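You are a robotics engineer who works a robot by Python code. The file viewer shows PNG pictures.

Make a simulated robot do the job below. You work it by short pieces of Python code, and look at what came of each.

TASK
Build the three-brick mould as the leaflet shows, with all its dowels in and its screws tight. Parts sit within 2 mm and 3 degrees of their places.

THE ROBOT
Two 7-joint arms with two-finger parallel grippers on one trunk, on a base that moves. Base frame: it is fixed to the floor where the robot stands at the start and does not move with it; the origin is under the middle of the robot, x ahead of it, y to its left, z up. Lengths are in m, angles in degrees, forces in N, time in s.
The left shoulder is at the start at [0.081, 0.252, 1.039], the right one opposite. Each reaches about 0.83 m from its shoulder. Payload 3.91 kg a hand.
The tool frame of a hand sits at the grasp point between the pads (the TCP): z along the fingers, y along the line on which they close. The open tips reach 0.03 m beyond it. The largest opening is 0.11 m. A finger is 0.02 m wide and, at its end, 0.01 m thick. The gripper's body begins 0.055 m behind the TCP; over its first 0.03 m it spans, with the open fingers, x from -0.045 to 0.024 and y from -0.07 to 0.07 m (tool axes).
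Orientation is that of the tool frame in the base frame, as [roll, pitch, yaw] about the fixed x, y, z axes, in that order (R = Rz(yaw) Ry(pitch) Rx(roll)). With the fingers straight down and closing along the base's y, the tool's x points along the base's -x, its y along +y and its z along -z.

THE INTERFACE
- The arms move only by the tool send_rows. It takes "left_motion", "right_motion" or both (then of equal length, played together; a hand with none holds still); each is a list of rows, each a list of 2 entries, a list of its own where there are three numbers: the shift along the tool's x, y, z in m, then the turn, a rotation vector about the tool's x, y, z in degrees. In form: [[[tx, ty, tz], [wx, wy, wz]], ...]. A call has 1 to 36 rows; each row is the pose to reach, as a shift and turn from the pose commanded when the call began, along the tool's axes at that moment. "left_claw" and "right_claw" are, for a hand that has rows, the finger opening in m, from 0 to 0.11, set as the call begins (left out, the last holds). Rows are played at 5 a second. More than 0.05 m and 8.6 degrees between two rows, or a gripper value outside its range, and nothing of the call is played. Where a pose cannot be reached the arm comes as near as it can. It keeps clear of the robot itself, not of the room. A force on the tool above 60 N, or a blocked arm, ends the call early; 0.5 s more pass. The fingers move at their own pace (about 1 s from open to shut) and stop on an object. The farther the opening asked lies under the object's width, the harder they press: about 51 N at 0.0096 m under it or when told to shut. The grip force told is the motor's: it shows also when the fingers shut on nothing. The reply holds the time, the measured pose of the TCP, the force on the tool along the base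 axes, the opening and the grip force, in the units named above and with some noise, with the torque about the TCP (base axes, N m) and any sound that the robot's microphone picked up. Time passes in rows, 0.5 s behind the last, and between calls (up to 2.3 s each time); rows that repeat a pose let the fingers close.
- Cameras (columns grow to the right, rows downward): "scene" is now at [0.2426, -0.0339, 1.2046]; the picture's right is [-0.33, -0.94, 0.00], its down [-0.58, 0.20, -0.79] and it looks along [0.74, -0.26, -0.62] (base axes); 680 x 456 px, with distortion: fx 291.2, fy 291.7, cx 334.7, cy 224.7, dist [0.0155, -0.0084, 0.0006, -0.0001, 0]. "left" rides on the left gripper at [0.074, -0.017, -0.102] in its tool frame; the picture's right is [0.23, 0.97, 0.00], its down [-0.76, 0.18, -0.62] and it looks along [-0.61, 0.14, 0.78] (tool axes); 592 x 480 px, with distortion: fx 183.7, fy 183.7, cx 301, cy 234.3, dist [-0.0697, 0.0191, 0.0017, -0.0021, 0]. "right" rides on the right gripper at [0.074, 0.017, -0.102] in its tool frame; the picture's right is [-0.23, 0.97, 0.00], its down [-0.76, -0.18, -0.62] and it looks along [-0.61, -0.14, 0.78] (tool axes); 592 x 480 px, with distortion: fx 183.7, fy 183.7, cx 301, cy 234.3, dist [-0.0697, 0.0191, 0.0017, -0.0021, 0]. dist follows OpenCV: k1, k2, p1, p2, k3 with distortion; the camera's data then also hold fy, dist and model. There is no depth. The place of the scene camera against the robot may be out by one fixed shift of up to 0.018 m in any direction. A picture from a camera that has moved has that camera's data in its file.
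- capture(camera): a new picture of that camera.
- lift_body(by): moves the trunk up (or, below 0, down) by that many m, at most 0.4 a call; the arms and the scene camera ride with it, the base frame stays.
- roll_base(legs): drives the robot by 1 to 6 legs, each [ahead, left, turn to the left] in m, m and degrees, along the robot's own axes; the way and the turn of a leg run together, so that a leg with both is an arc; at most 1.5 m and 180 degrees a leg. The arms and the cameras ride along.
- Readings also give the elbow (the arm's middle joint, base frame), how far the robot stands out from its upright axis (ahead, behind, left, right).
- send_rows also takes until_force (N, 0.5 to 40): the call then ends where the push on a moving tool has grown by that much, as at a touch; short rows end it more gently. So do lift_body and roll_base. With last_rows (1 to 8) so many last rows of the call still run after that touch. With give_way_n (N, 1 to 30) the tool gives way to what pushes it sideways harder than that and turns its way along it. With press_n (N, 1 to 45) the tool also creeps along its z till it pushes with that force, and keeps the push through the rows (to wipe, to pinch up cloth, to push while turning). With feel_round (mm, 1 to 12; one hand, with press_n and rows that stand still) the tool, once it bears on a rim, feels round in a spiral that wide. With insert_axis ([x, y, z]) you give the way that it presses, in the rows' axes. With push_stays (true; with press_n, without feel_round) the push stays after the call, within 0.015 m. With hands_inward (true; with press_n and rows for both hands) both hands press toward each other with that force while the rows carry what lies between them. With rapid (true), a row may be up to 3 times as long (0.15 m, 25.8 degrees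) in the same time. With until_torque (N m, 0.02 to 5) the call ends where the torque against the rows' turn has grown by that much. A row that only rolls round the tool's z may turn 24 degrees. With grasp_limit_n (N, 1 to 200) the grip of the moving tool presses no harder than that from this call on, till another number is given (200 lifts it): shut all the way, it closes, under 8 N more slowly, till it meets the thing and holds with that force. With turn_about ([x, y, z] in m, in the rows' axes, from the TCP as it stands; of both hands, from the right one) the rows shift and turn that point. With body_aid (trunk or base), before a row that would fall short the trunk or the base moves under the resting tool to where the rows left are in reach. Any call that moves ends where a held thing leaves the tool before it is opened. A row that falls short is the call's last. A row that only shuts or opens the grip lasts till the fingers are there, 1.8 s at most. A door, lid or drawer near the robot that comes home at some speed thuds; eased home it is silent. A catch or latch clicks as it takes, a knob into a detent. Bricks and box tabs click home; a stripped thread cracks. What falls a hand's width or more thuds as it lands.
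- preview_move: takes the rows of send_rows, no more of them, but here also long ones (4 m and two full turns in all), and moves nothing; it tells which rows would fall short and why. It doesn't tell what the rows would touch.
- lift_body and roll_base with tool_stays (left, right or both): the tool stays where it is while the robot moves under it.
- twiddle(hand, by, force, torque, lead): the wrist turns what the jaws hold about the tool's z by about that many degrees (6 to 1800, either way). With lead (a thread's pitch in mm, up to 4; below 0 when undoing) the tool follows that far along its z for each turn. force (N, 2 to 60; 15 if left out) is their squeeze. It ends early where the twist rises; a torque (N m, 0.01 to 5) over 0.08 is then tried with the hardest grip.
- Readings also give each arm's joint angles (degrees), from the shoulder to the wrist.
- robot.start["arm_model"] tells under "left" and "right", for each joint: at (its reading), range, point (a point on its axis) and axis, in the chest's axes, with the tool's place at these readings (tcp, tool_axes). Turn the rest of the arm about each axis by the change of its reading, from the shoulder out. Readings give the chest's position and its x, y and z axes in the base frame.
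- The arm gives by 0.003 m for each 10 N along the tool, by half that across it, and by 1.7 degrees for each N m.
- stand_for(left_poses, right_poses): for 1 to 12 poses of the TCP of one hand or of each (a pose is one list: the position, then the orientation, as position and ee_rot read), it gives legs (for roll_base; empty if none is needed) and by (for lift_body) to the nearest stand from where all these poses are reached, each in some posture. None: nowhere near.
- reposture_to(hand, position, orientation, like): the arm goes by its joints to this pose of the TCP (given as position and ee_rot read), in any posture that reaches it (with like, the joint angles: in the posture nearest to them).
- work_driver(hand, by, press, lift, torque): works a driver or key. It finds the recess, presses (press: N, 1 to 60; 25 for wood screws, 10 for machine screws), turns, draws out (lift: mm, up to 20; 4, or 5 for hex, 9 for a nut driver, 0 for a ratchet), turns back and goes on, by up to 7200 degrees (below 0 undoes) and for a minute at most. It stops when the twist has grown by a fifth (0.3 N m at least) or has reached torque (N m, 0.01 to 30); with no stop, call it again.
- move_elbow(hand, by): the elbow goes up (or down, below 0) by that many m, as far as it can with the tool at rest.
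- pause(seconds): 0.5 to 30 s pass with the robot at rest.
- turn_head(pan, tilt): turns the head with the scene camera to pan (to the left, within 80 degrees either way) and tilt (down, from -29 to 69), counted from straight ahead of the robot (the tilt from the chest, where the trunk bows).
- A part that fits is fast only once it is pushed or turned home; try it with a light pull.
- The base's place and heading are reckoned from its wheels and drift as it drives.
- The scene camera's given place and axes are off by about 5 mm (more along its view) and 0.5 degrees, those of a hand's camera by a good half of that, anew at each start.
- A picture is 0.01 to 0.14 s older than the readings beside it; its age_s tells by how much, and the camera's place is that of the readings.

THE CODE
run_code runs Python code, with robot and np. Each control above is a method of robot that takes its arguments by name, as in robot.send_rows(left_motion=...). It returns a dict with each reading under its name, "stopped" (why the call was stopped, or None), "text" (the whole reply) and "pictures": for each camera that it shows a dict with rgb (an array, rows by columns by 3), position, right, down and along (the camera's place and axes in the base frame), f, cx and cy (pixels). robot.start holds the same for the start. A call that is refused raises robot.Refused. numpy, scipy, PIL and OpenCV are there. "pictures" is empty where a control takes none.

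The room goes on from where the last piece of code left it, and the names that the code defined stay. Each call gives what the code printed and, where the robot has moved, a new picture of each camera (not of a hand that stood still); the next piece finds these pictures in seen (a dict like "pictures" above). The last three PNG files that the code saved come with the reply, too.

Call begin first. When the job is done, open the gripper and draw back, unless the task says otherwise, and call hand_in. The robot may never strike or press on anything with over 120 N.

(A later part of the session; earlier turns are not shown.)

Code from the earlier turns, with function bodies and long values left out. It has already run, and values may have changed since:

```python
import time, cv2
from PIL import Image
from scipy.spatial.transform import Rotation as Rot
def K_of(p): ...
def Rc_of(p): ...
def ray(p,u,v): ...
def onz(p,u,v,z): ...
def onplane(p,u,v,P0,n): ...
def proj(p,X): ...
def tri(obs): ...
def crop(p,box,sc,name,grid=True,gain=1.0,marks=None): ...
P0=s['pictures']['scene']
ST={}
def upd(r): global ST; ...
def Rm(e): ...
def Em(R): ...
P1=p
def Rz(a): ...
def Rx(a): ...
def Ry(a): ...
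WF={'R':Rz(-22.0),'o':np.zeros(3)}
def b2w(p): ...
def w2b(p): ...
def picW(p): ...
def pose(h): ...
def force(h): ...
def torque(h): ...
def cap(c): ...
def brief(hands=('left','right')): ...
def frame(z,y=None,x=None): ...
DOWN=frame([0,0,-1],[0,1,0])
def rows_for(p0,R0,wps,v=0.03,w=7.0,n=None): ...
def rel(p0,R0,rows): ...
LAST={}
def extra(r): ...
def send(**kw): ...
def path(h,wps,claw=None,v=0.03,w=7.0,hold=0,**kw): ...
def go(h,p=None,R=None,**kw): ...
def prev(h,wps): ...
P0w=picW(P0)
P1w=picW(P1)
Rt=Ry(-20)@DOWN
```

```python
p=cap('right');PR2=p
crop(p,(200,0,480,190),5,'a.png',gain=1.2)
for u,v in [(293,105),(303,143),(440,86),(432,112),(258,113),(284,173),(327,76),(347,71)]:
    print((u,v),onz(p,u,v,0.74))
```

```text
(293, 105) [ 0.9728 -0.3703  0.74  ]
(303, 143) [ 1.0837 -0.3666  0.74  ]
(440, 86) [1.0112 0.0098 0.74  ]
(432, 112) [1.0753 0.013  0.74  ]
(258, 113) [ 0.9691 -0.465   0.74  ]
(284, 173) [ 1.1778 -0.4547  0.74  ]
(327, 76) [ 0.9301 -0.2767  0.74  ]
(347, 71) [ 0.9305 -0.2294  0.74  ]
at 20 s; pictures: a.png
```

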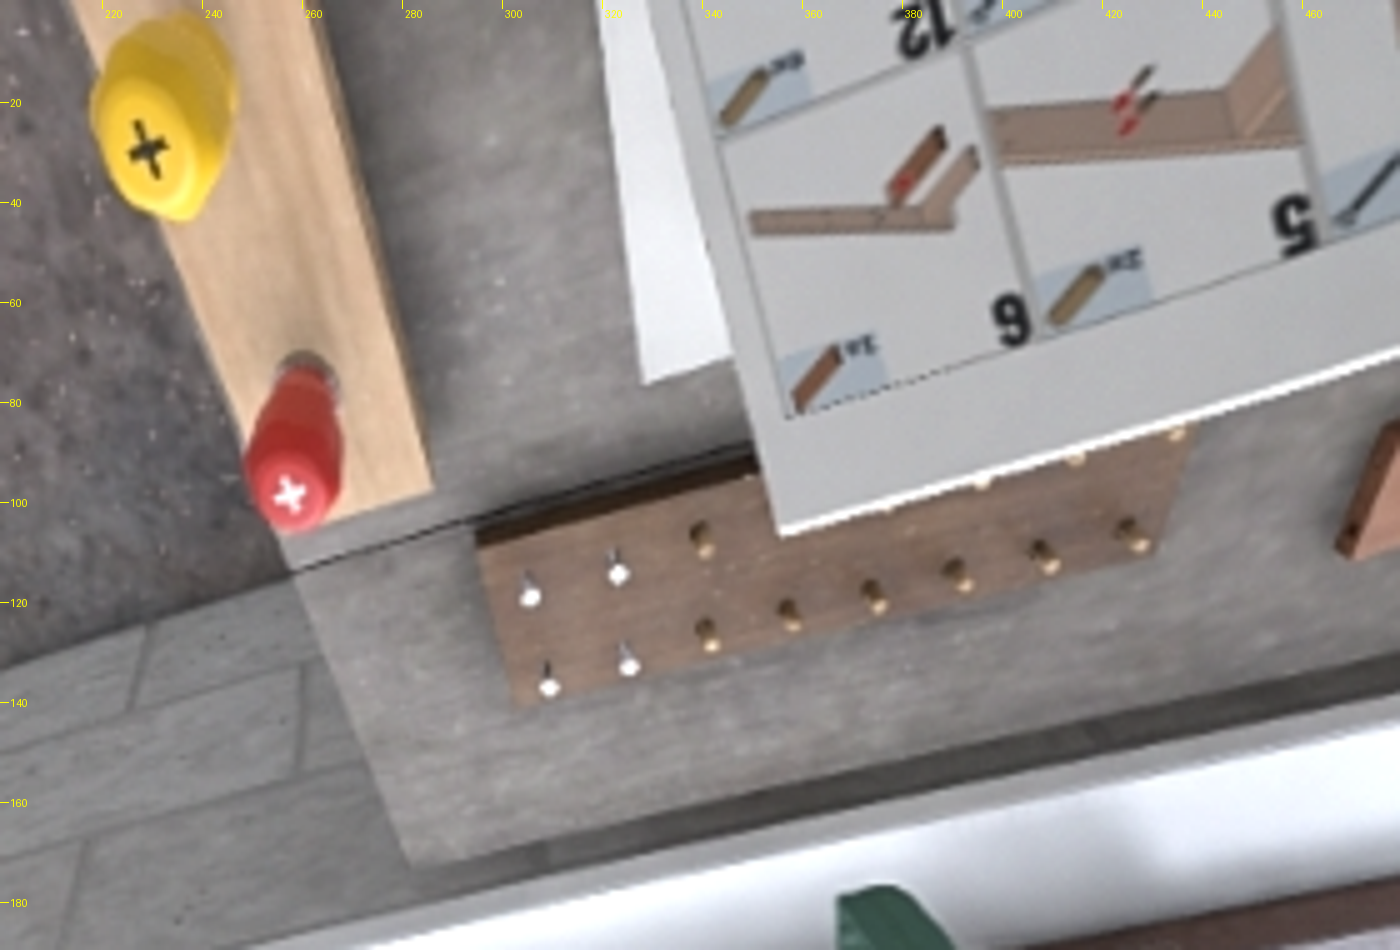

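```python
from scipy.optimize import least_squares
AM=robot.start['arm_model']
def _rot(a,t):
    K=np.array([[0,-a[2],a[1]],[a[2],0,-a[0]],[-a[1],a[0],0]]); return np.eye(3)+np.sin(t)*K+(1-np.cos(t))*K@K
_M={h:dict(at=np.array(AM[h]['at']),pt=np.array(AM[h]['point']),ax=np.array([np.array(a)/np.linalg.norm(a) for a in AM[h]['axis']]),tcp=np.array(AM[h]['tcp']),R=np.array(AM[h]['tool_axes']).T,rng=np.array(AM[h]['range'])) for h in('left','right')}
def chest():
    return b2w(ST['chest position']),WF['R'].T@np.array(ST['chest axes']).T
def fk(h,q,ch=None,full=False):
    m=_M[h]; cp,cR=ch or chest(); R=np.eye(3);t=np.zeros(3);pts=[];axs=[]
    for i in range(7):
        pts.append(R@m['pt'][i]+t);axs.append(R@m['ax'][i])
        Ri=_rot(m['ax'][i],np.radians(q[i]-m['at'][i])); ti=m['pt'][i]-Ri@m['pt'][i]
        t=R@ti+t;R=R@Ri
    p=cR@(R@m['tcp']+t)+cp; RR=cR@R@m['R']
    if full: return p,RR,np.array(pts)@cR.T+cp,np.array(axs)@cR.T
    return p,RR
for h in('left','right'):
    print(fk(h,ST[h+'_joint angles'],full=True)); print(pose(h))
print(chest())
```

```text
(array([0.6453, 0.2113, 1.1523]), array([[-0.9999, -0.0103,  0.0011],
       [-0.0102,  0.9999, -0.0025],
       [-0.0011, -0.0025, -1.    ]]), array([[0.2158, 0.1833, 1.2462],
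       [0.2151, 0.2533, 1.2462],
       [0.2909, 0.317 , 1.2342],
       [0.4868, 0.4457, 1.2178],
       [0.5556, 0.3802, 1.2572],
       [0.6451, 0.2118, 1.3423],
       [0.6452, 0.2117, 1.2873]]), array([[ 0.0107, -0.9999,  0.0001],
       [ 0.1553,  0.0017,  0.9879],
       [-0.7599, -0.6387,  0.1206],
       [ 0.168 , -0.3723, -0.9128],
       [-0.4286,  0.8063, -0.4077],
       [-0.883 , -0.4694,  0.0001],
       [-0.0011,  0.0025,  1.    ]]))
(array([0.6443, 0.2103, 1.153 ]), array([[-0.9999, -0.0105,  0.    ],
       [-0.0105,  0.9999, -0.0017],
       [-0.    , -0.0017, -1.    ]]))
(array([ 0.8707, -0.3604,  1.1992]), array([[-0.9429, -0.0048,  0.333 ],
       [-0.005 ,  1.    ,  0.0006],
       [-0.3331, -0.001 , -0.943 ]]), array([[ 0.2197, -0.1807,  1.2463],
       [ 0.2204, -0.2507,  1.2463],
       [ 0.3024, -0.3046,  1.2646],
       [ 0.5096, -0.4052,  1.311 ],
       [ 0.6097, -0.4107,  1.3335],
       [ 0.8074, -0.3606,  1.3783],
       [ 0.8257, -0.3605,  1.3265]]), array([[ 0.0107, -0.9999,  0.0001],
       [-0.2192, -0.0023,  0.9757],
       [ 0.8213, -0.5403,  0.1833],
       [-0.2201, -0.0038,  0.9755],
       [ 0.9467,  0.2401,  0.2146],
       [-0.228 ,  0.9703, -0.0799],
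       [ 0.333 ,  0.0006, -0.9429]]))
(array([ 0.8706, -0.3616,  1.1999]), array([[-0.942 , -0.0064,  0.3355],
       [-0.0066,  1.    ,  0.0006],
       [-0.3355, -0.0016, -0.9421]]))
(array([0.1981, 0.0011, 1.25  ]), array([[ 0.9821, -0.0107,  0.188 ],
       [ 0.0105,  0.9999,  0.0021],
       [-0.188 , -0.0001,  0.9822]]))
at 20 s; pictures: none, as the robot has not moved
```

```python
def ik1(h,p,R,q0,ch=None,mar=4,wq=0.0,it=60):
    m=_M[h];lo=m['rng'][:,0]+mar;hi=m['rng'][:,1]-mar;q=np.clip(np.array(q0,float),lo,hi);ch=ch or chest()
    mid=(lo+hi)/2;half=(hi-lo)/2
    for k in range(it):
        pp,RR,pts,axs=fk(h,q,ch,True)
        e=np.r_[p-pp,0.2*Rot.from_matrix(R@RR.T).as_rotvec()]
        J=np.vstack([np.cross(axs,pp-pts).T,0.2*axs.T])
        free=np.ones(7,bool)
        for _ in range(3):
            Jf=J*free
            Ji=Jf.T@np.linalg.inv(Jf@Jf.T+1e-4*np.eye(6))
            dq=Ji@e
            if wq and k<it-12: dq=dq+(np.eye(7)-Ji@Jf)@(-wq*((q-mid)/half)**5*free)
            dq=np.degrees(dq);bad=((q<=lo+1e-6)&(dq<0))|((q>=hi-1e-6)&(dq>0))
            if not (bad&free).any():break
            free&=~bad
        mx=np.abs(dq).max()
        if mx>20:dq*=20/mx
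        q=np.clip(q+dq,lo,hi)
        if not wq and np.linalg.norm(e)<1e-4:break
    return q,np.linalg.norm(e)
def margin(h,q):
    m=_M[h]['rng'];return np.minimum(q-m[:,0],m[:,1]-q)
def iks(h,p,R,ch=None,n=24,show=True,seed=0):
    rg=np.random.default_rng(seed);m=_M[h]['rng'];out=[];p=np.array(p,float)
    for i in range(n):
        q0=ST[h+'_joint angles'] if i==0 else rg.uniform(m[:,0]*.8,m[:,1]*.8)
        q,e=ik1(h,p,R,q0,ch,wq=0.3)
        if e<1e-3 and not any(np.abs(q-o).max()<15 for o in out): out.append(q)
    out.sort(key=lambda q:-margin(h,q).min())
    if show:
        for q in out:
            pts=fk(h,q,ch,True)[2]; print(np.round(q),'mar',round(margin(h,q).min()),'elbow',np.round(pts[3],2),'wrist',np.round(pts[5],2))
    return out
def repost(h,p,R,q=None):
    a=dict(hand=h,position=w2b(p).tolist(),orientation=Em(WF['R']@R).tolist())
    if q is not None:a['like']=[float(x) for x in q]
    r=upd(robot.reposture_to(**a));extra(r);return r
t=time.time()
Rl=frame([0.75,0,-0.66],[0,1,0])
o=iks('right',[0.72,-0.15,1.0],Rl);print(time.time()-t)
o2=iks('right',[0.72,-0.15,1.0],Rl@Rz(180))
```

```text
[ 55.  34. -58. 116.  14. -85.  62.] mar 28 elbow [ 0.44 -0.41  1.05] wrist [ 0.58 -0.15  1.13]
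[ 82.  41. -90. 116.  23. -77.  85.] mar 28 elbow [ 0.48 -0.44  1.16] wrist [ 0.58 -0.15  1.13]
[ 35.  15. -30. 116.  -0. -88.  34.] mar 27 elbow [ 0.38 -0.32  0.96] wrist [ 0.58 -0.15  1.13]
[  94.   39. -104.  116. -154.   73.  -86.] mar 10 elbow [ 0.5  -0.44  1.21] wrist [ 0.58 -0.15  1.13]
0.41747379302978516
[  71.   39.  -76.  116.   20.  -81. -104.] mar 28 elbow [ 0.46 -0.44  1.11] wrist [ 0.58 -0.15  1.13]
[  91.   40. -100.  116. -154.   74.   91.] mar 10 elbow [ 0.49 -0.44  1.19] wrist [ 0.58 -0.15  1.13]
at 20 s; pictures: none, as the robot has not moved
```

```python
go('right',[0.66,-0.3,1.17],Rt)
Rl=frame([0.94,0,-0.34],[0,-1,0])
o=iks('right',[0.70,-0.15,0.93],Rl)
o=iks('right',[0.66,-0.17,1.0],Rl)
brief('right')
```

```text
>> right joints allow a turn about the tool's z of: [290.0, -40.0]
[  36.   33.  -59.  113.  -27.  -66. -106.] mar 31 elbow [ 0.36 -0.41  0.99] wrist [ 0.52 -0.15  0.99]
[ 54.  39. -81. 113. -22. -73. -90.] mar 31 elbow [ 0.42 -0.44  1.05] wrist [ 0.52 -0.15  0.99]
[ 19.  20. -36. 113. 151.  56.  52.] mar 13 elbow [ 0.29 -0.35  0.93] wrist [ 0.52 -0.15  0.99]
[  38.   41.  -58.  130.  -20.  -77. -110.] mar 14 elbow [ 0.36 -0.45  1.01] wrist [ 0.48 -0.17  1.06]
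[ 60.  47. -83. 130. -16. -82. -93.] mar 14 elbow [ 0.41 -0.47  1.08] wrist [ 0.48 -0.17  1.06]
[ 17.  22. -32. 130. 158.  67.  43.] mar 6 elbow [ 0.28 -0.36  0.94] wrist [ 0.48 -0.17  1.06]
R [ 0.6616 -0.2986  1.1695] z [ 0.344  0.002 -0.939] y [0.004 1.    0.003] F [-0.8  0.  -0.3] T [ 0.    0.   -0.02] gap 0.1101 gf 0.1 J [-42.6, 120.2, 64.0, 115.4, -87.7, 75.9, -125.6] el [ 0.38 -0.53  1.35]
at 22 s; pictures: scene, right
```

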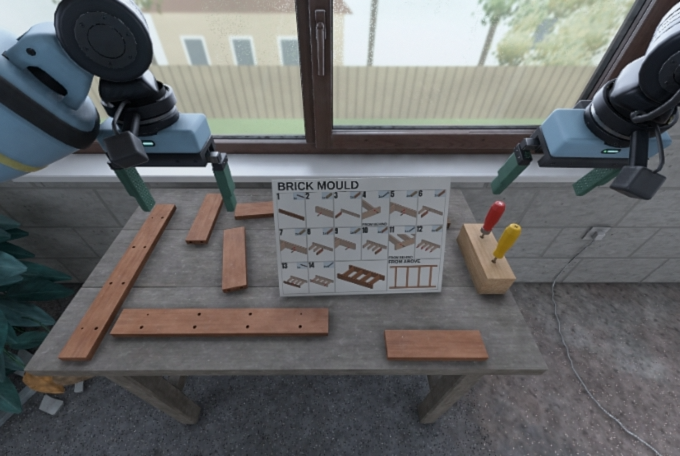

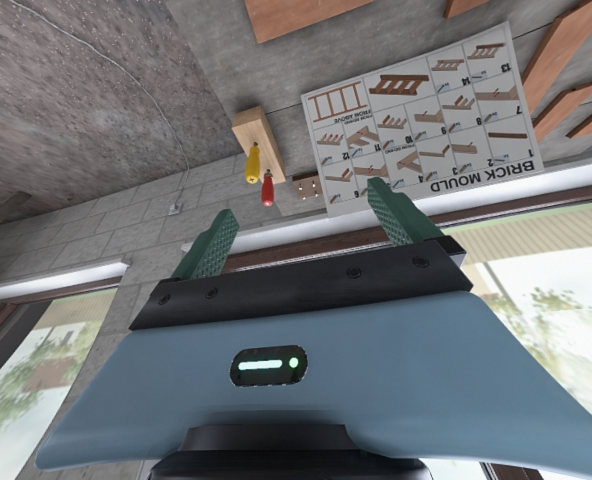

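```python
Rl=frame([0.75,0,-0.66],[0,1,0])
q,e=ik1('right',np.array([0.68,-0.25,1.1]),Rl,[55,34,-58,116,14,-85,62],wq=0.3);print(q,e)
repost('right',[0.68,-0.25,1.1],Rl,q);brief('right')
LP=[]
for y in(-0.17,-0.03):
    go('right',[0.725,y,0.93],Rl);LP.append(cap('right'))
brief()
```

```text
[ 78.8454  60.2308 -68.7335 131.6334  37.5655 -80.62    69.86  ] 3.173359368407062e-16
R [ 0.6797 -0.2485  1.0991] z [ 0.75  -0.003 -0.661] y [ 0.003  1.    -0.002] F [ 0.   0.8 -0.3] T [0. 0. 0.] gap 0.1101 gf 0.1 J [75.4, 59.4, -65.3, 131.4, 36.8, -81.8, 68.4] el [ 0.4  -0.52  1.18]
  >> right joints allow a turn about the tool's z of: [160.0, -300.0]
  >> right joints allow a turn about the tool's z of: [140.0, -310.0]
L [0.644  0.2103 1.1532] z [ 0.    -0.002 -1.   ] y [-0.01   1.    -0.002] F [ 0.4 -0.1  0. ] T [-0.01 -0.01 -0.01] gap 0.1099 gf 0.1 J [91.7, 39.0, -61.0, 103.7, 88.4, -114.1, 62.6] el [0.48 0.44 1.22]
R [ 0.7264 -0.0299  0.9319] z [ 0.75  -0.    -0.661] y [0.003 1.    0.003] F [-0.1  0.1  0.5] T [0.03 0.04 0.  ] gap 0.1101 gf 0.0 J [64.3, 17.9, -78.9, 97.7, 8.2, -81.5, 78.7] el [ 0.49 -0.32  1.06]
at 30 s; pictures: scene, right
```

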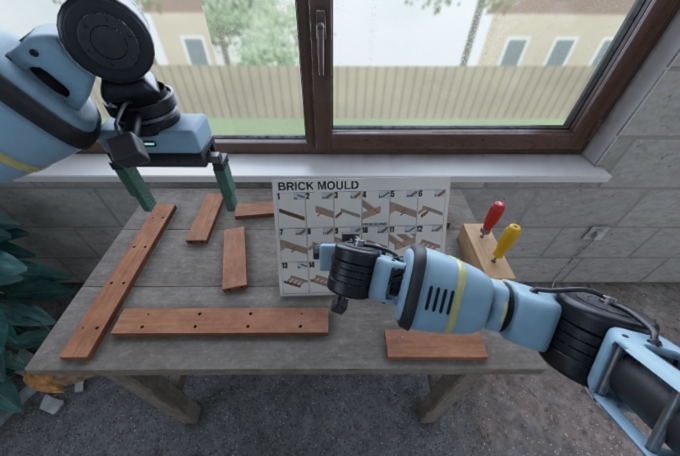

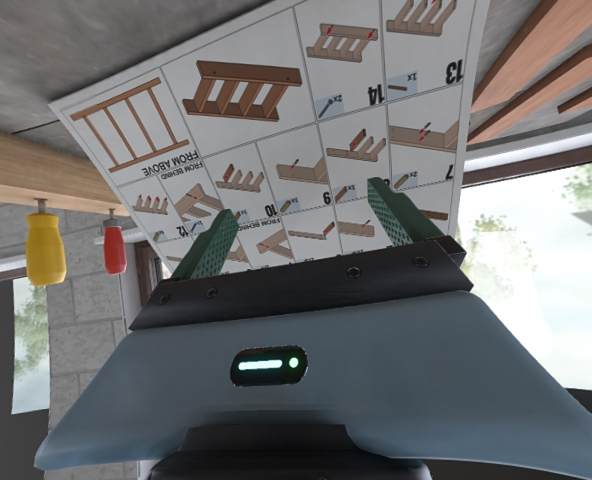

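```python
def rect(p,O,ex,ey,W,H,res):
    xs=np.arange(int(W/res))*res;ys=np.arange(int(H/res))*res
    X=np.array(O)[None,None]+xs[None,:,None]*np.array(ex)+ys[:,None,None]*np.array(ey)
    Xc=(X.reshape(-1,3)-p['position'])@Rc_of(p)
    z=np.maximum(Xc[:,2],1e-3);x=Xc[:,0]/z;y=Xc[:,1]/z;r2=x*x+y*y;k1,k2,p1,p2,k3=p['dist']
    f=1+k1*r2+k2*r2**2;u=p['f']*(x*f+2*p1*x*y+p2*(r2+2*x*x))+p['cx'];v=p['fy']*(y*f+p1*(r2+2*y*y)+2*p2*x*y)+p['cy']
    u[r2>6]=-10
    return cv2.remap(p['rgb'],u.reshape(len(ys),-1).astype(np.float32),v.reshape(len(ys),-1).astype(np.float32),cv2.INTER_CUBIC)
for y in(0.03,-0.16):
    go('right',[0.785,y,1.03],Rl);LP.append(cap('right'))
TL=np.array([0.888,0.165,1.01]);ex=np.array([0.03,-1,0]);ey=np.array([-0.152,0,-0.262]);ey/=np.linalg.norm(ey)
Image.fromarray(rect(LP[2],TL,ex,ey,0.27,0.24,0.00025)).save('a.png')
Image.fromarray(rect(LP[3],TL+ex*0.19,ex,ey,0.27,0.24,0.00025)).save('b.png')
Image.fromarray(rect(LP[1],TL+ey*0.11,ex,ey,0.46,0.22,0.0003)).save('c.png')
```

```text
>> right joints allow a turn about the tool's z of: [130.0, -290.0]
  >> right joints allow a turn about the tool's z of: [170.0, -290.0]
at 34 s; pictures: scene, right, a.png, b.png, c.png
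```

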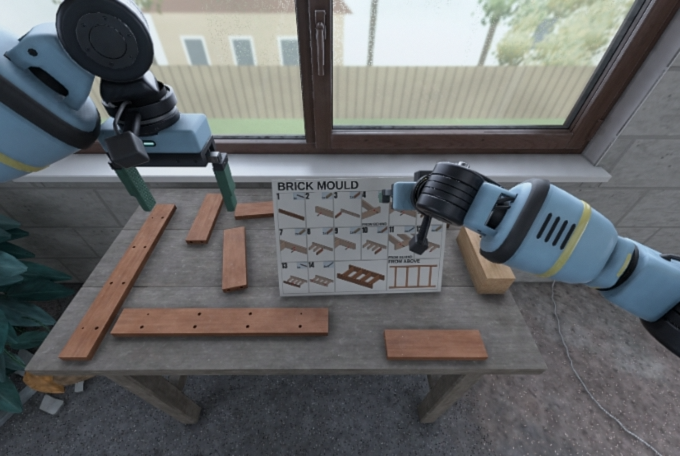

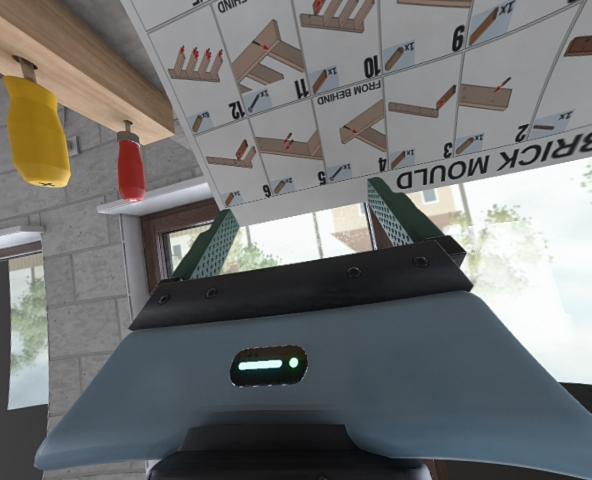

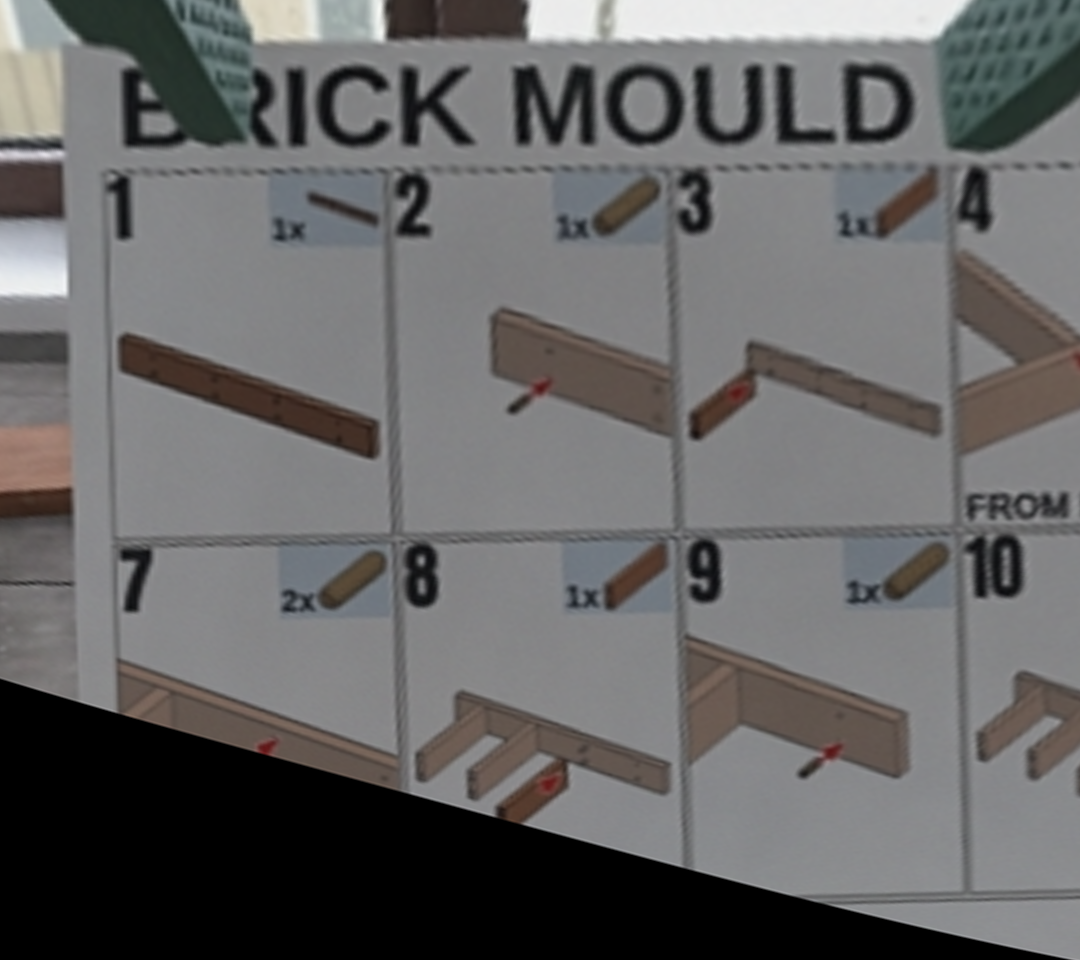

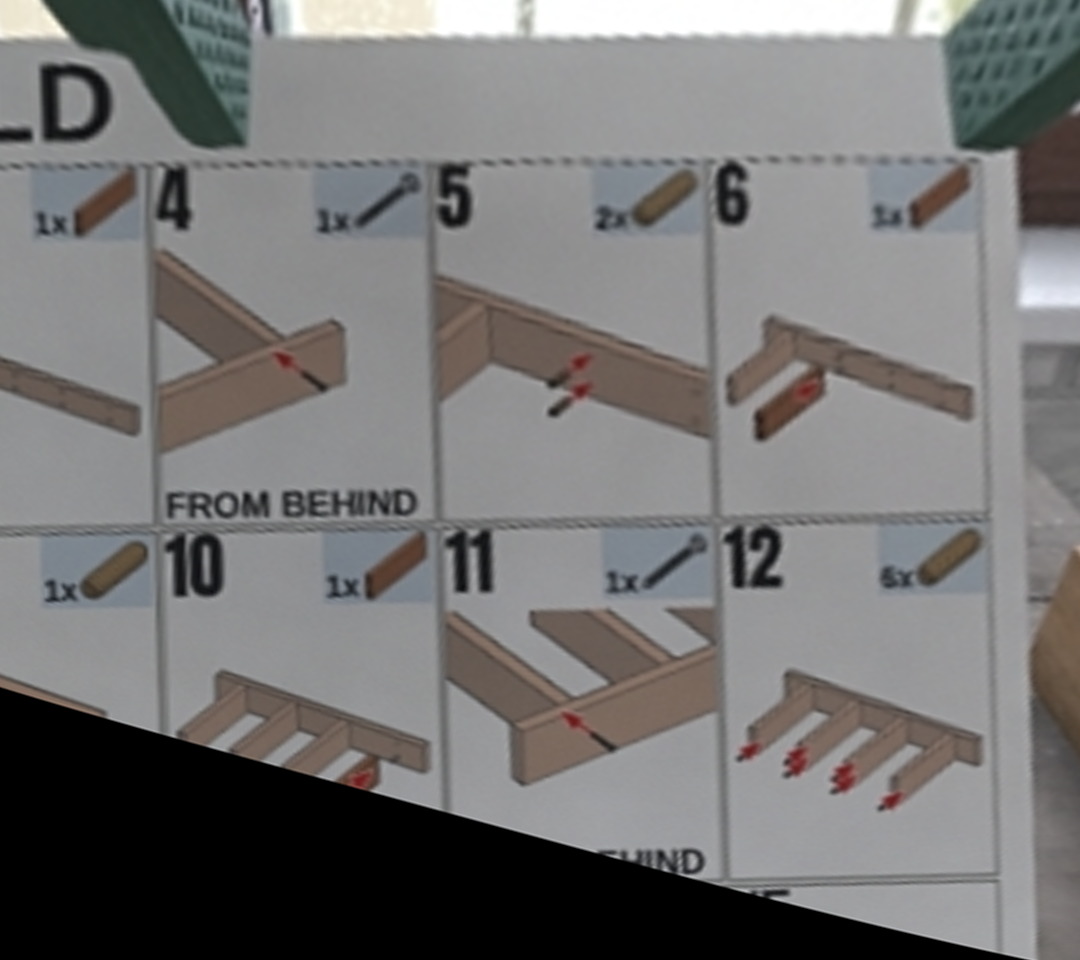

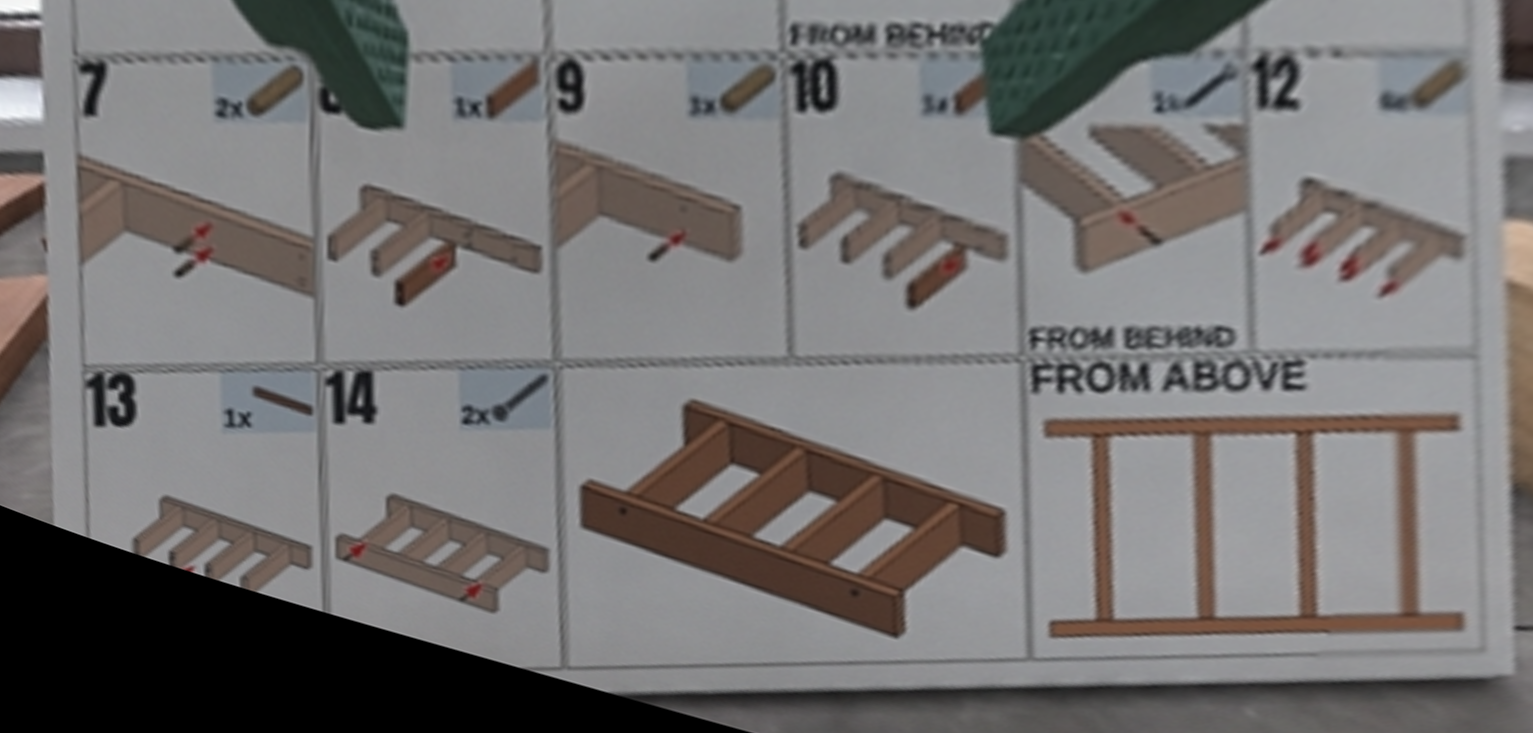

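```python
go('right',[0.66,-0.2,1.05],Rl)
Rb=frame([-0.35,0.0,-0.94],[0,1,0])
o=iks('right',[0.6,-0.25,0.93],Rb)
prev('right',[([0.6,-0.25,0.93],Rb)])
o=iks('right',[0.5,-0.35,0.9],frame([-0.1,0.6,-0.8],x=[0,-1,0]))
```

```text
>> right joints allow a turn about the tool's z of: [170.0, -290.0]
[  90.   46.  -99.   97.  -84.   87. -129.] mar 28 elbow [ 0.47 -0.47  1.19] wrist [ 0.67 -0.25  1.11]
[ 88.  47. -96.  97.  95. -89.  51.] mar 26 elbow [ 0.46 -0.47  1.19] wrist [ 0.67 -0.25  1.11]
every row is in reach
[ 19.  79. -36. 110. -70.  62. 104.] mar 34 elbow [ 0.26 -0.57  1.17] wrist [ 0.52 -0.46  1.05]
[ 57.  83. -79. 110. -64.  55. 100.] mar 34 elbow [ 0.28 -0.58  1.2 ] wrist [ 0.52 -0.46  1.05]
[  5.  72. -16. 110. 104. -70. -74.] mar 34 elbow [ 0.24 -0.57  1.14] wrist [ 0.52 -0.46  1.05]
[ 41.  83. -61. 110. 114. -57. -79.] mar 34 elbow [ 0.27 -0.58  1.19] wrist [ 0.52 -0.46  1.05]
[-46. 116.   6. 110. -28.  35.  74.] mar 20 elbow [ 0.36 -0.55  1.3 ] wrist [ 0.52 -0.46  1.05]
[106.  -6. 132. 110.  86.  84.  -7.] mar 15 elbow [ 0.55 -0.23  1.25] wrist [ 0.52 -0.46  1.05]
[-52. 106.  19. 110. 135. -42. -92.] mar 14 elbow [ 0.33 -0.57  1.27] wrist [ 0.52 -0.46  1.05]
[ -47.  138.  -11.  110. -156.  -35. -150.] mar 8 elbow [ 0.45 -0.47  1.35] wrist [ 0.52 -0.46  1.05]
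at 35 s; pictures: scene, right
```

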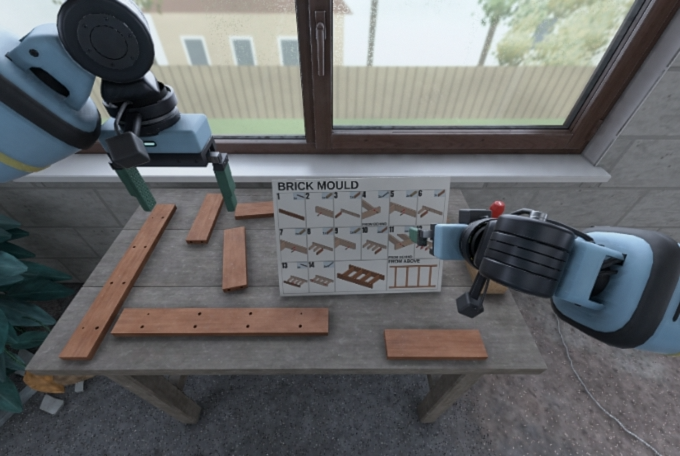

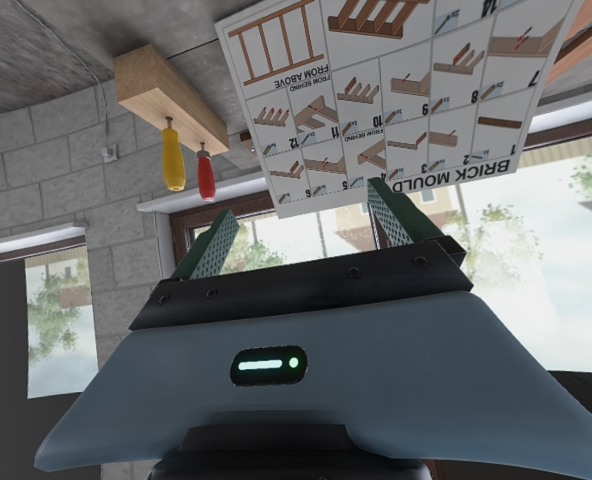

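```python
Rb=frame([-0.15,0.3,-0.94],x=[0,-1,0])
r=prev('right',[([0.53,-0.35,0.9],Rb)])
go('right',[0.53,-0.35,0.9],Rb);brief('right')
p=cap('right');PB=p;crop(p,(0,0,592,300),2,'a.png',gain=1.3)
```

```text
every row is in reach
  >> right joints allow a turn about the tool's z of: [230.0, -110.0]
R [ 0.5285 -0.3515  0.8987] z [-0.155  0.308 -0.939] y [-0.987 -0.004  0.162] F [ 1.  -0.1  0.2] T [-0.02  0.05  0.01] gap 0.1101 gf 0.1 J [64.5, 75.8, -78.7, 111.5, 93.8, -68.1, -57.7] el [ 0.32 -0.57  1.18]
at 38 s; pictures: scene, right, a.png
```

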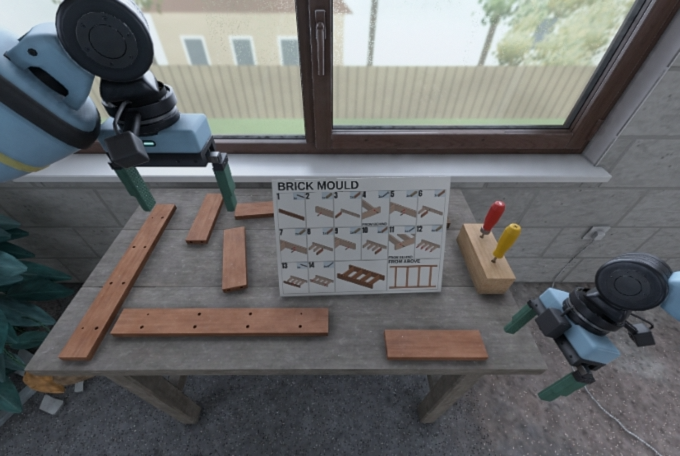

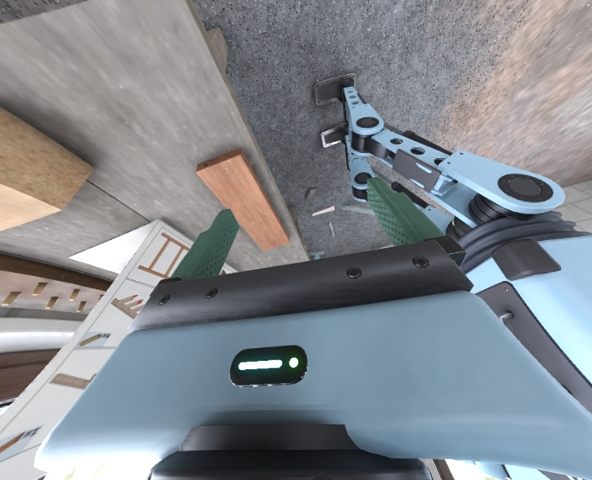

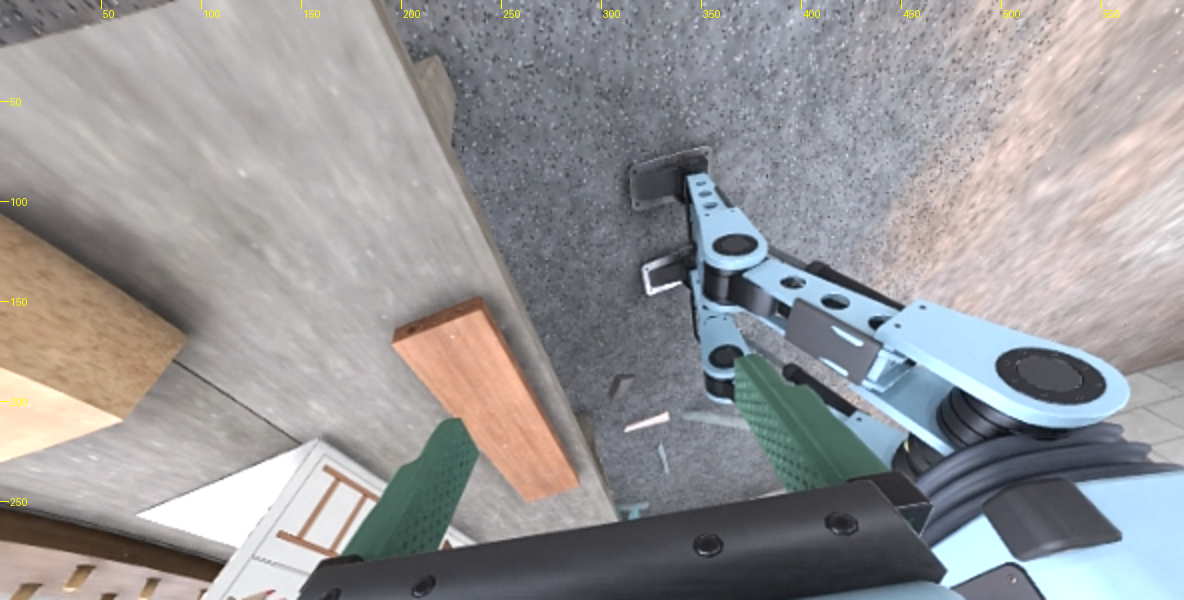

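```python
print('foot',[onz(p,u,v,0.02) for u,v in[(314,82),(317,104),(355,73),(320,132),(323,147)]])
for nm,u,v,y in [('kneeC',366,122,-0.16),('kneeF',352,128,-0.15),('hipC',524,188,-0.17),('thighF',393,165,-0.12),('thighF2',425,188,-0.12),('belly',456,238,0.0),('chest',490,290,-0.08),('chest2',560,380,-0.08)]:
    print(nm,onplane(p,u,v,[0,y,0],[0,1,0]))
print(b2w([0.1856,-0.0751,0]))
print(onz(p,221,27,0),onz(p,226,50,0))
```

```text
foot [array([ 0.3025, -0.1653,  0.02  ]), array([ 0.3031, -0.0749,  0.02  ]), array([ 0.113 , -0.1493,  0.02  ]), array([0.3081, 0.0631, 0.02  ]), array([0.3031, 0.1541, 0.02  ])]
kneeC [ 0.2661 -0.16    0.4585]
kneeF [ 0.306  -0.15    0.4495]
hipC [ 0.1447 -0.17    0.8289]
thighF [ 0.266  -0.12    0.6244]
thighF2 [ 0.2441 -0.12    0.7264]
belly [ 0.1745 -0.      0.8172]
chest [ 0.2507 -0.08    0.954 ]
chest2 [ 0.2616 -0.08    1.0736]
[ 0.2002 -0.0001  0.    ]
[ 0.5956 -0.4069  0.    ] [ 0.61   -0.3512  0.    ]
at 38 s; pictures: none, as the robot has not moved
```

```python
def shot(c):
    r=robot.capture(camera=c); p=picW(r['pictures'][c]); p['cam']=c
    if c!='scene': p['tp'],p['tR']=pose(c)
    return p
CR=[]
go('left',[0.5,0.42,1.15],DOWN)
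views=[([0.62,-0.33,0.88],Rz(70)@Ry(0)@DOWN),([0.64,-0.28,0.86],Rz(30)@Ry(-10)@DOWN),([0.66,-0.30,0.85],Ry(0)@DOWN),([0.66,-0.15,0.90],Ry(-20)@DOWN),([0.64,-0.12,0.88],Rz(-40)@Ry(-10)@DOWN),
([0.64,-0.02,0.86],Rz(20)@Ry(-25)@DOWN),([0.66,0.08,0.85],Rz(0)@Ry(-10)@DOWN),([0.64,0.08,0.85],Rz(60)@Ry(-15)@DOWN),([0.62,0.1,0.88],Rz(90)@Ry(-25)@DOWN)]
prev('right',views[:5])
```

```text
>> left joints allow a turn about the tool's z of: [210.0, -130.0]
every row is in reach
at 41 s; pictures: scene, left
```

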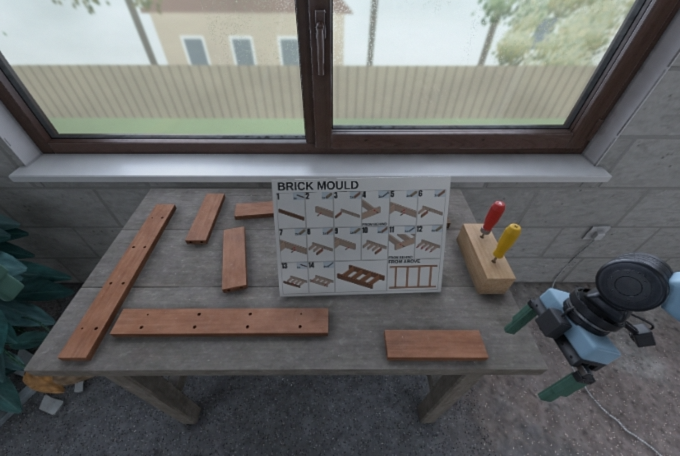

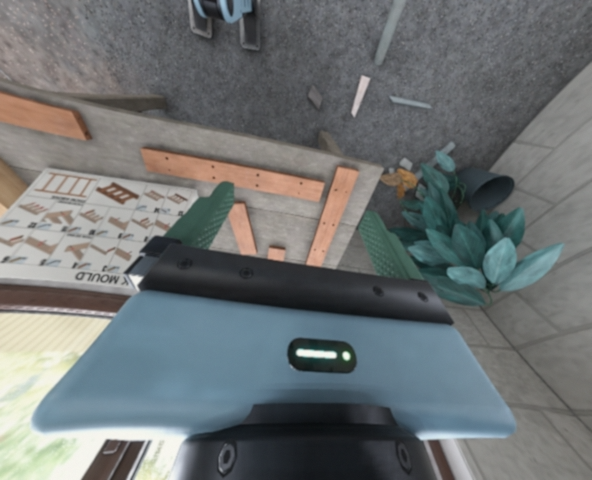

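```python
pl=shot('left');ps=shot('scene')
for nm,u,v in [('white a',365,76),('white b',355,116),('grey',315,97),('long a',378,65),('long b',400,0),('strip a',390,99),('strip b',431,106),('leg',323,133),('pot',487,190),('footL',250,50),('footR',202,37)]:
    print(nm,onz(pl,u,v,0.0))
print(tri([(pl,403,184),(ps,45,384)]))
for u,v in [(188,420),(430,420)]: print('leg',onz(ps,u,v,0))
p=P0w
for u,v in [(190,425),(466,435)]: print('leg',onz(p,u,v,0))
```

```text
white a [0.2701 0.7148 0.    ]
white b [0.4594 0.735  0.    ]
grey [0.4263 0.4806 0.    ]
long a [0.2112 0.7619 0.    ]
long b [-0.0059  0.7547  0.    ]
strip a [0.3293 0.8961 0.    ]
strip b [0.2968 1.1472 0.    ]
leg [0.5943 0.5783 0.    ]
pot [0.6445 1.9241 0.    ]
footL [0.3095 0.1111 0.    ]
footR [ 0.3146 -0.1196  0.    ]
(array([0.6987, 1.1163, 0.1932]), [array([ 1.37, -2.95]), array([ 2.65, -5.46])])
leg [0.6066 0.606  0.    ]
leg [ 0.6162 -0.3862  0.    ]
leg [0.5929 0.5923 0.    ]
leg [ 0.61   -0.3797  0.    ]
at 41 s; pictures: none, as the robot has not moved
```

```python
def basew():
    x,y,th=ST['robot x, y, heading']; p=b2w([x,y,0]); a=th-np.degrees(np.arctan2(WF['R'][1,0],WF['R'][0,0])); return np.array([p[0],p[1],(a+180)%360-180])
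def drive_to(x,y,th,**kw):
    b=basew(); dth=(th-b[2]+180)%360-180; d=Rz(-b[2])@np.array([x-b[0],y-b[1],0])
    t=np.radians(dth)
    if abs(t)>1e-4:
        A=np.array([[np.sin(t),-(1-np.cos(t))],[1-np.cos(t),np.sin(t)]])/t; l=np.linalg.solve(A,d[:2])
    else: l=d[:2]
    r=upd(robot.roll_base(legs=[[float(l[0]),float(l[1]),float(dth)]],**kw));extra(r);print('base',basew(),r['stopped']);return r
go('right',[0.5,-0.3,1.0],Rz(45)@DOWN)
drive_to(0.30,0.22,0)
brief()
o=iks('left',[0.66,0.35,0.86],Rz(-30)@Ry(-10)@DOWN)
```

```text
>> right joints allow a turn about the tool's z of: [150.0, -190.0]
base [0.2983 0.2184 0.3   ] None
L [0.5986 0.6343 1.1497] z [ 0.003 -0.002 -1.   ] y [ 0.005  1.    -0.002] F [-0.5 -0.3  0.7] T [ 0.02  0.02 -0.04] gap 0.1099 gf 0.0 J [98.9, 87.9, -69.3, 126.3, 101.3, -104.7, 39.4] el [0.35 0.8  1.26]
R [ 0.5953 -0.0841  1.0008] z [ 0.006 -0.001 -1.   ] y [-0.705  0.71  -0.005] F [-0.9  0.2  0.1] T [ 0.04 -0.04  0.05] gap 0.1101 gf 0.0 J [73.8, 73.3, -72.4, 137.4, 78.3, -89.8, 18.3] el [ 0.43 -0.34  1.2 ]
[  82.   38. -105.  116. -125.   68. -124.] mar 28 elbow [0.57 0.65 1.15] wrist [0.63 0.37 1.05]
[ 68.  39. -88. 116.  51. -77.  49.] mar 28 elbow [0.54 0.66 1.1 ] wrist [0.63 0.37 1.05]
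[ 45.  34. -61. 116.  40. -92.  35.] mar 23 elbow [0.48 0.64 1.01] wrist [0.63 0.37 1.05]
at 45 s; pictures: scene, right, left
```

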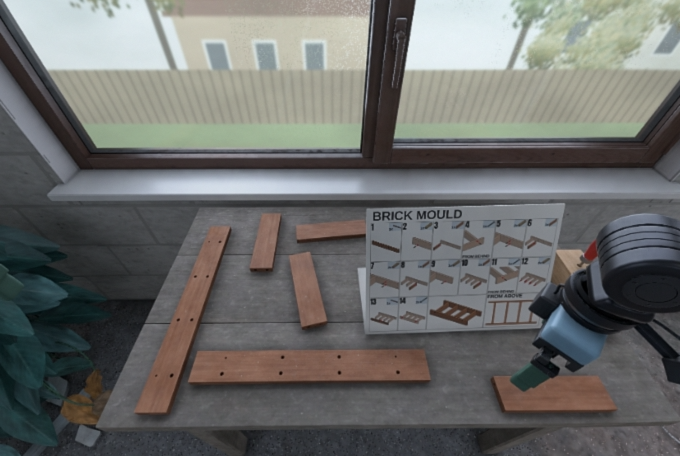

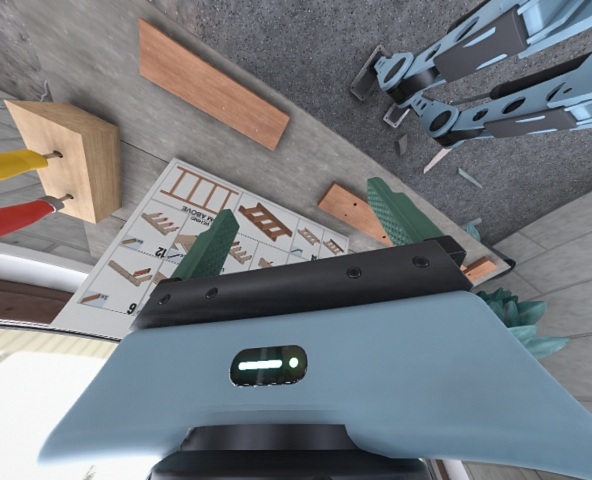

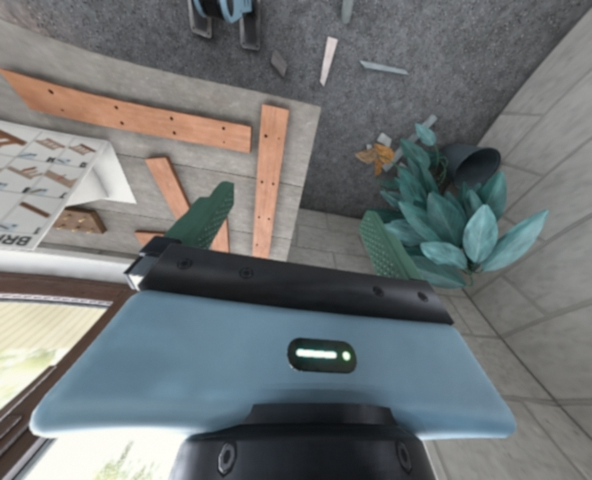

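```python
CR=[];CL=[];CS=[shot('scene')]
views=[([0.64,0.08,0.88],Rz(60)@Ry(-15)@DOWN),([0.66,0.16,0.82],Rz(90)@Ry(-15)@DOWN),([0.66,0.2,0.84],Rz(45)@Ry(0)@DOWN),([0.67,0.24,0.82],Rz(0)@Ry(-15)@DOWN),([0.66,0.25,0.79],Rz(10)@Ry(-35)@DOWN),
([0.70,0.30,0.86],Rz(30)@Ry(0)@DOWN),([0.68,0.33,0.80],Rz(70)@Ry(-30)@DOWN),([0.67,0.28,0.80],Rz(130)@Ry(-5)@DOWN),([0.66,0.2,0.90],Rz(110)@Ry(-15)@DOWN),([0.66,0.12,0.88],Rz(-30)@Ry(-15)@DOWN)]
for pv,Rv in views:
    go('right',pv,Rv,hold=2);CR.append(shot('right'))
go('right',[0.55,-0.12,0.98],Rz(30)@Ry(-15)@DOWN)
brief()
Image.fromarray(np.vstack([np.hstack([c['rgb'][:300] for c in CR[i:i+2]]) for i in range(0,10,2)])).save('a.png')
```

```text
>> right joints allow a turn about the tool's z of: [210.0, -220.0]
  >> right joints allow a turn about the tool's z of: [230.0, -180.0]
  >> right joints allow a turn about the tool's z of: [180.0, -220.0]
  >> right joints allow a turn about the tool's z of: [120.0, -290.0]
  >> right joints allow a turn about the tool's z of: [120.0, -310.0]
  >> right joints allow a turn about the tool's z of: [140.0, -220.0]
  >> right joints allow a turn about the tool's z of: [160.0, -260.0]
  >> right joints allow a turn about the tool's z of: [250.0, -120.0]
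  >> right joints allow a turn about the tool's z of: [230.0, -140.0]
  >> right joints allow a turn about the tool's z of: [90.0, -320.0]
  >> right hand out of reach, approached as far as the arm can: row 7 (row 7: joint 4 at its end (1 is at the shoulder); short by 0.02 m and 4.0 degrees) | right joints allow a turn about the tool's z of: [110.0, -250.0]
L [0.5998 0.6366 1.1504] z [ 0.003 -0.004 -1.   ] y [ 0.005  1.    -0.003] F [-0.6 -1.2  0.1] T [-0.01  0.04 -0.04] gap 0.1099 gf 0.1 J [98.9, 87.9, -69.3, 126.3, 101.3, -104.7, 39.4] el [0.35 0.8  1.26]
R [ 0.592  -0.0307  0.9445] z [ 0.256  0.04  -0.966] y [-0.142  0.99   0.003] F [-0.4 -0.1  1.2] T [-0.01 -0.    0.  ] gap 0.1101 gf 0.1 J [63.2, 67.6, -78.8, 143.9, 48.6, -81.4, 69.1] el [ 0.44 -0.33  1.16]
at 69 s; pictures: scene, right, a.png
```

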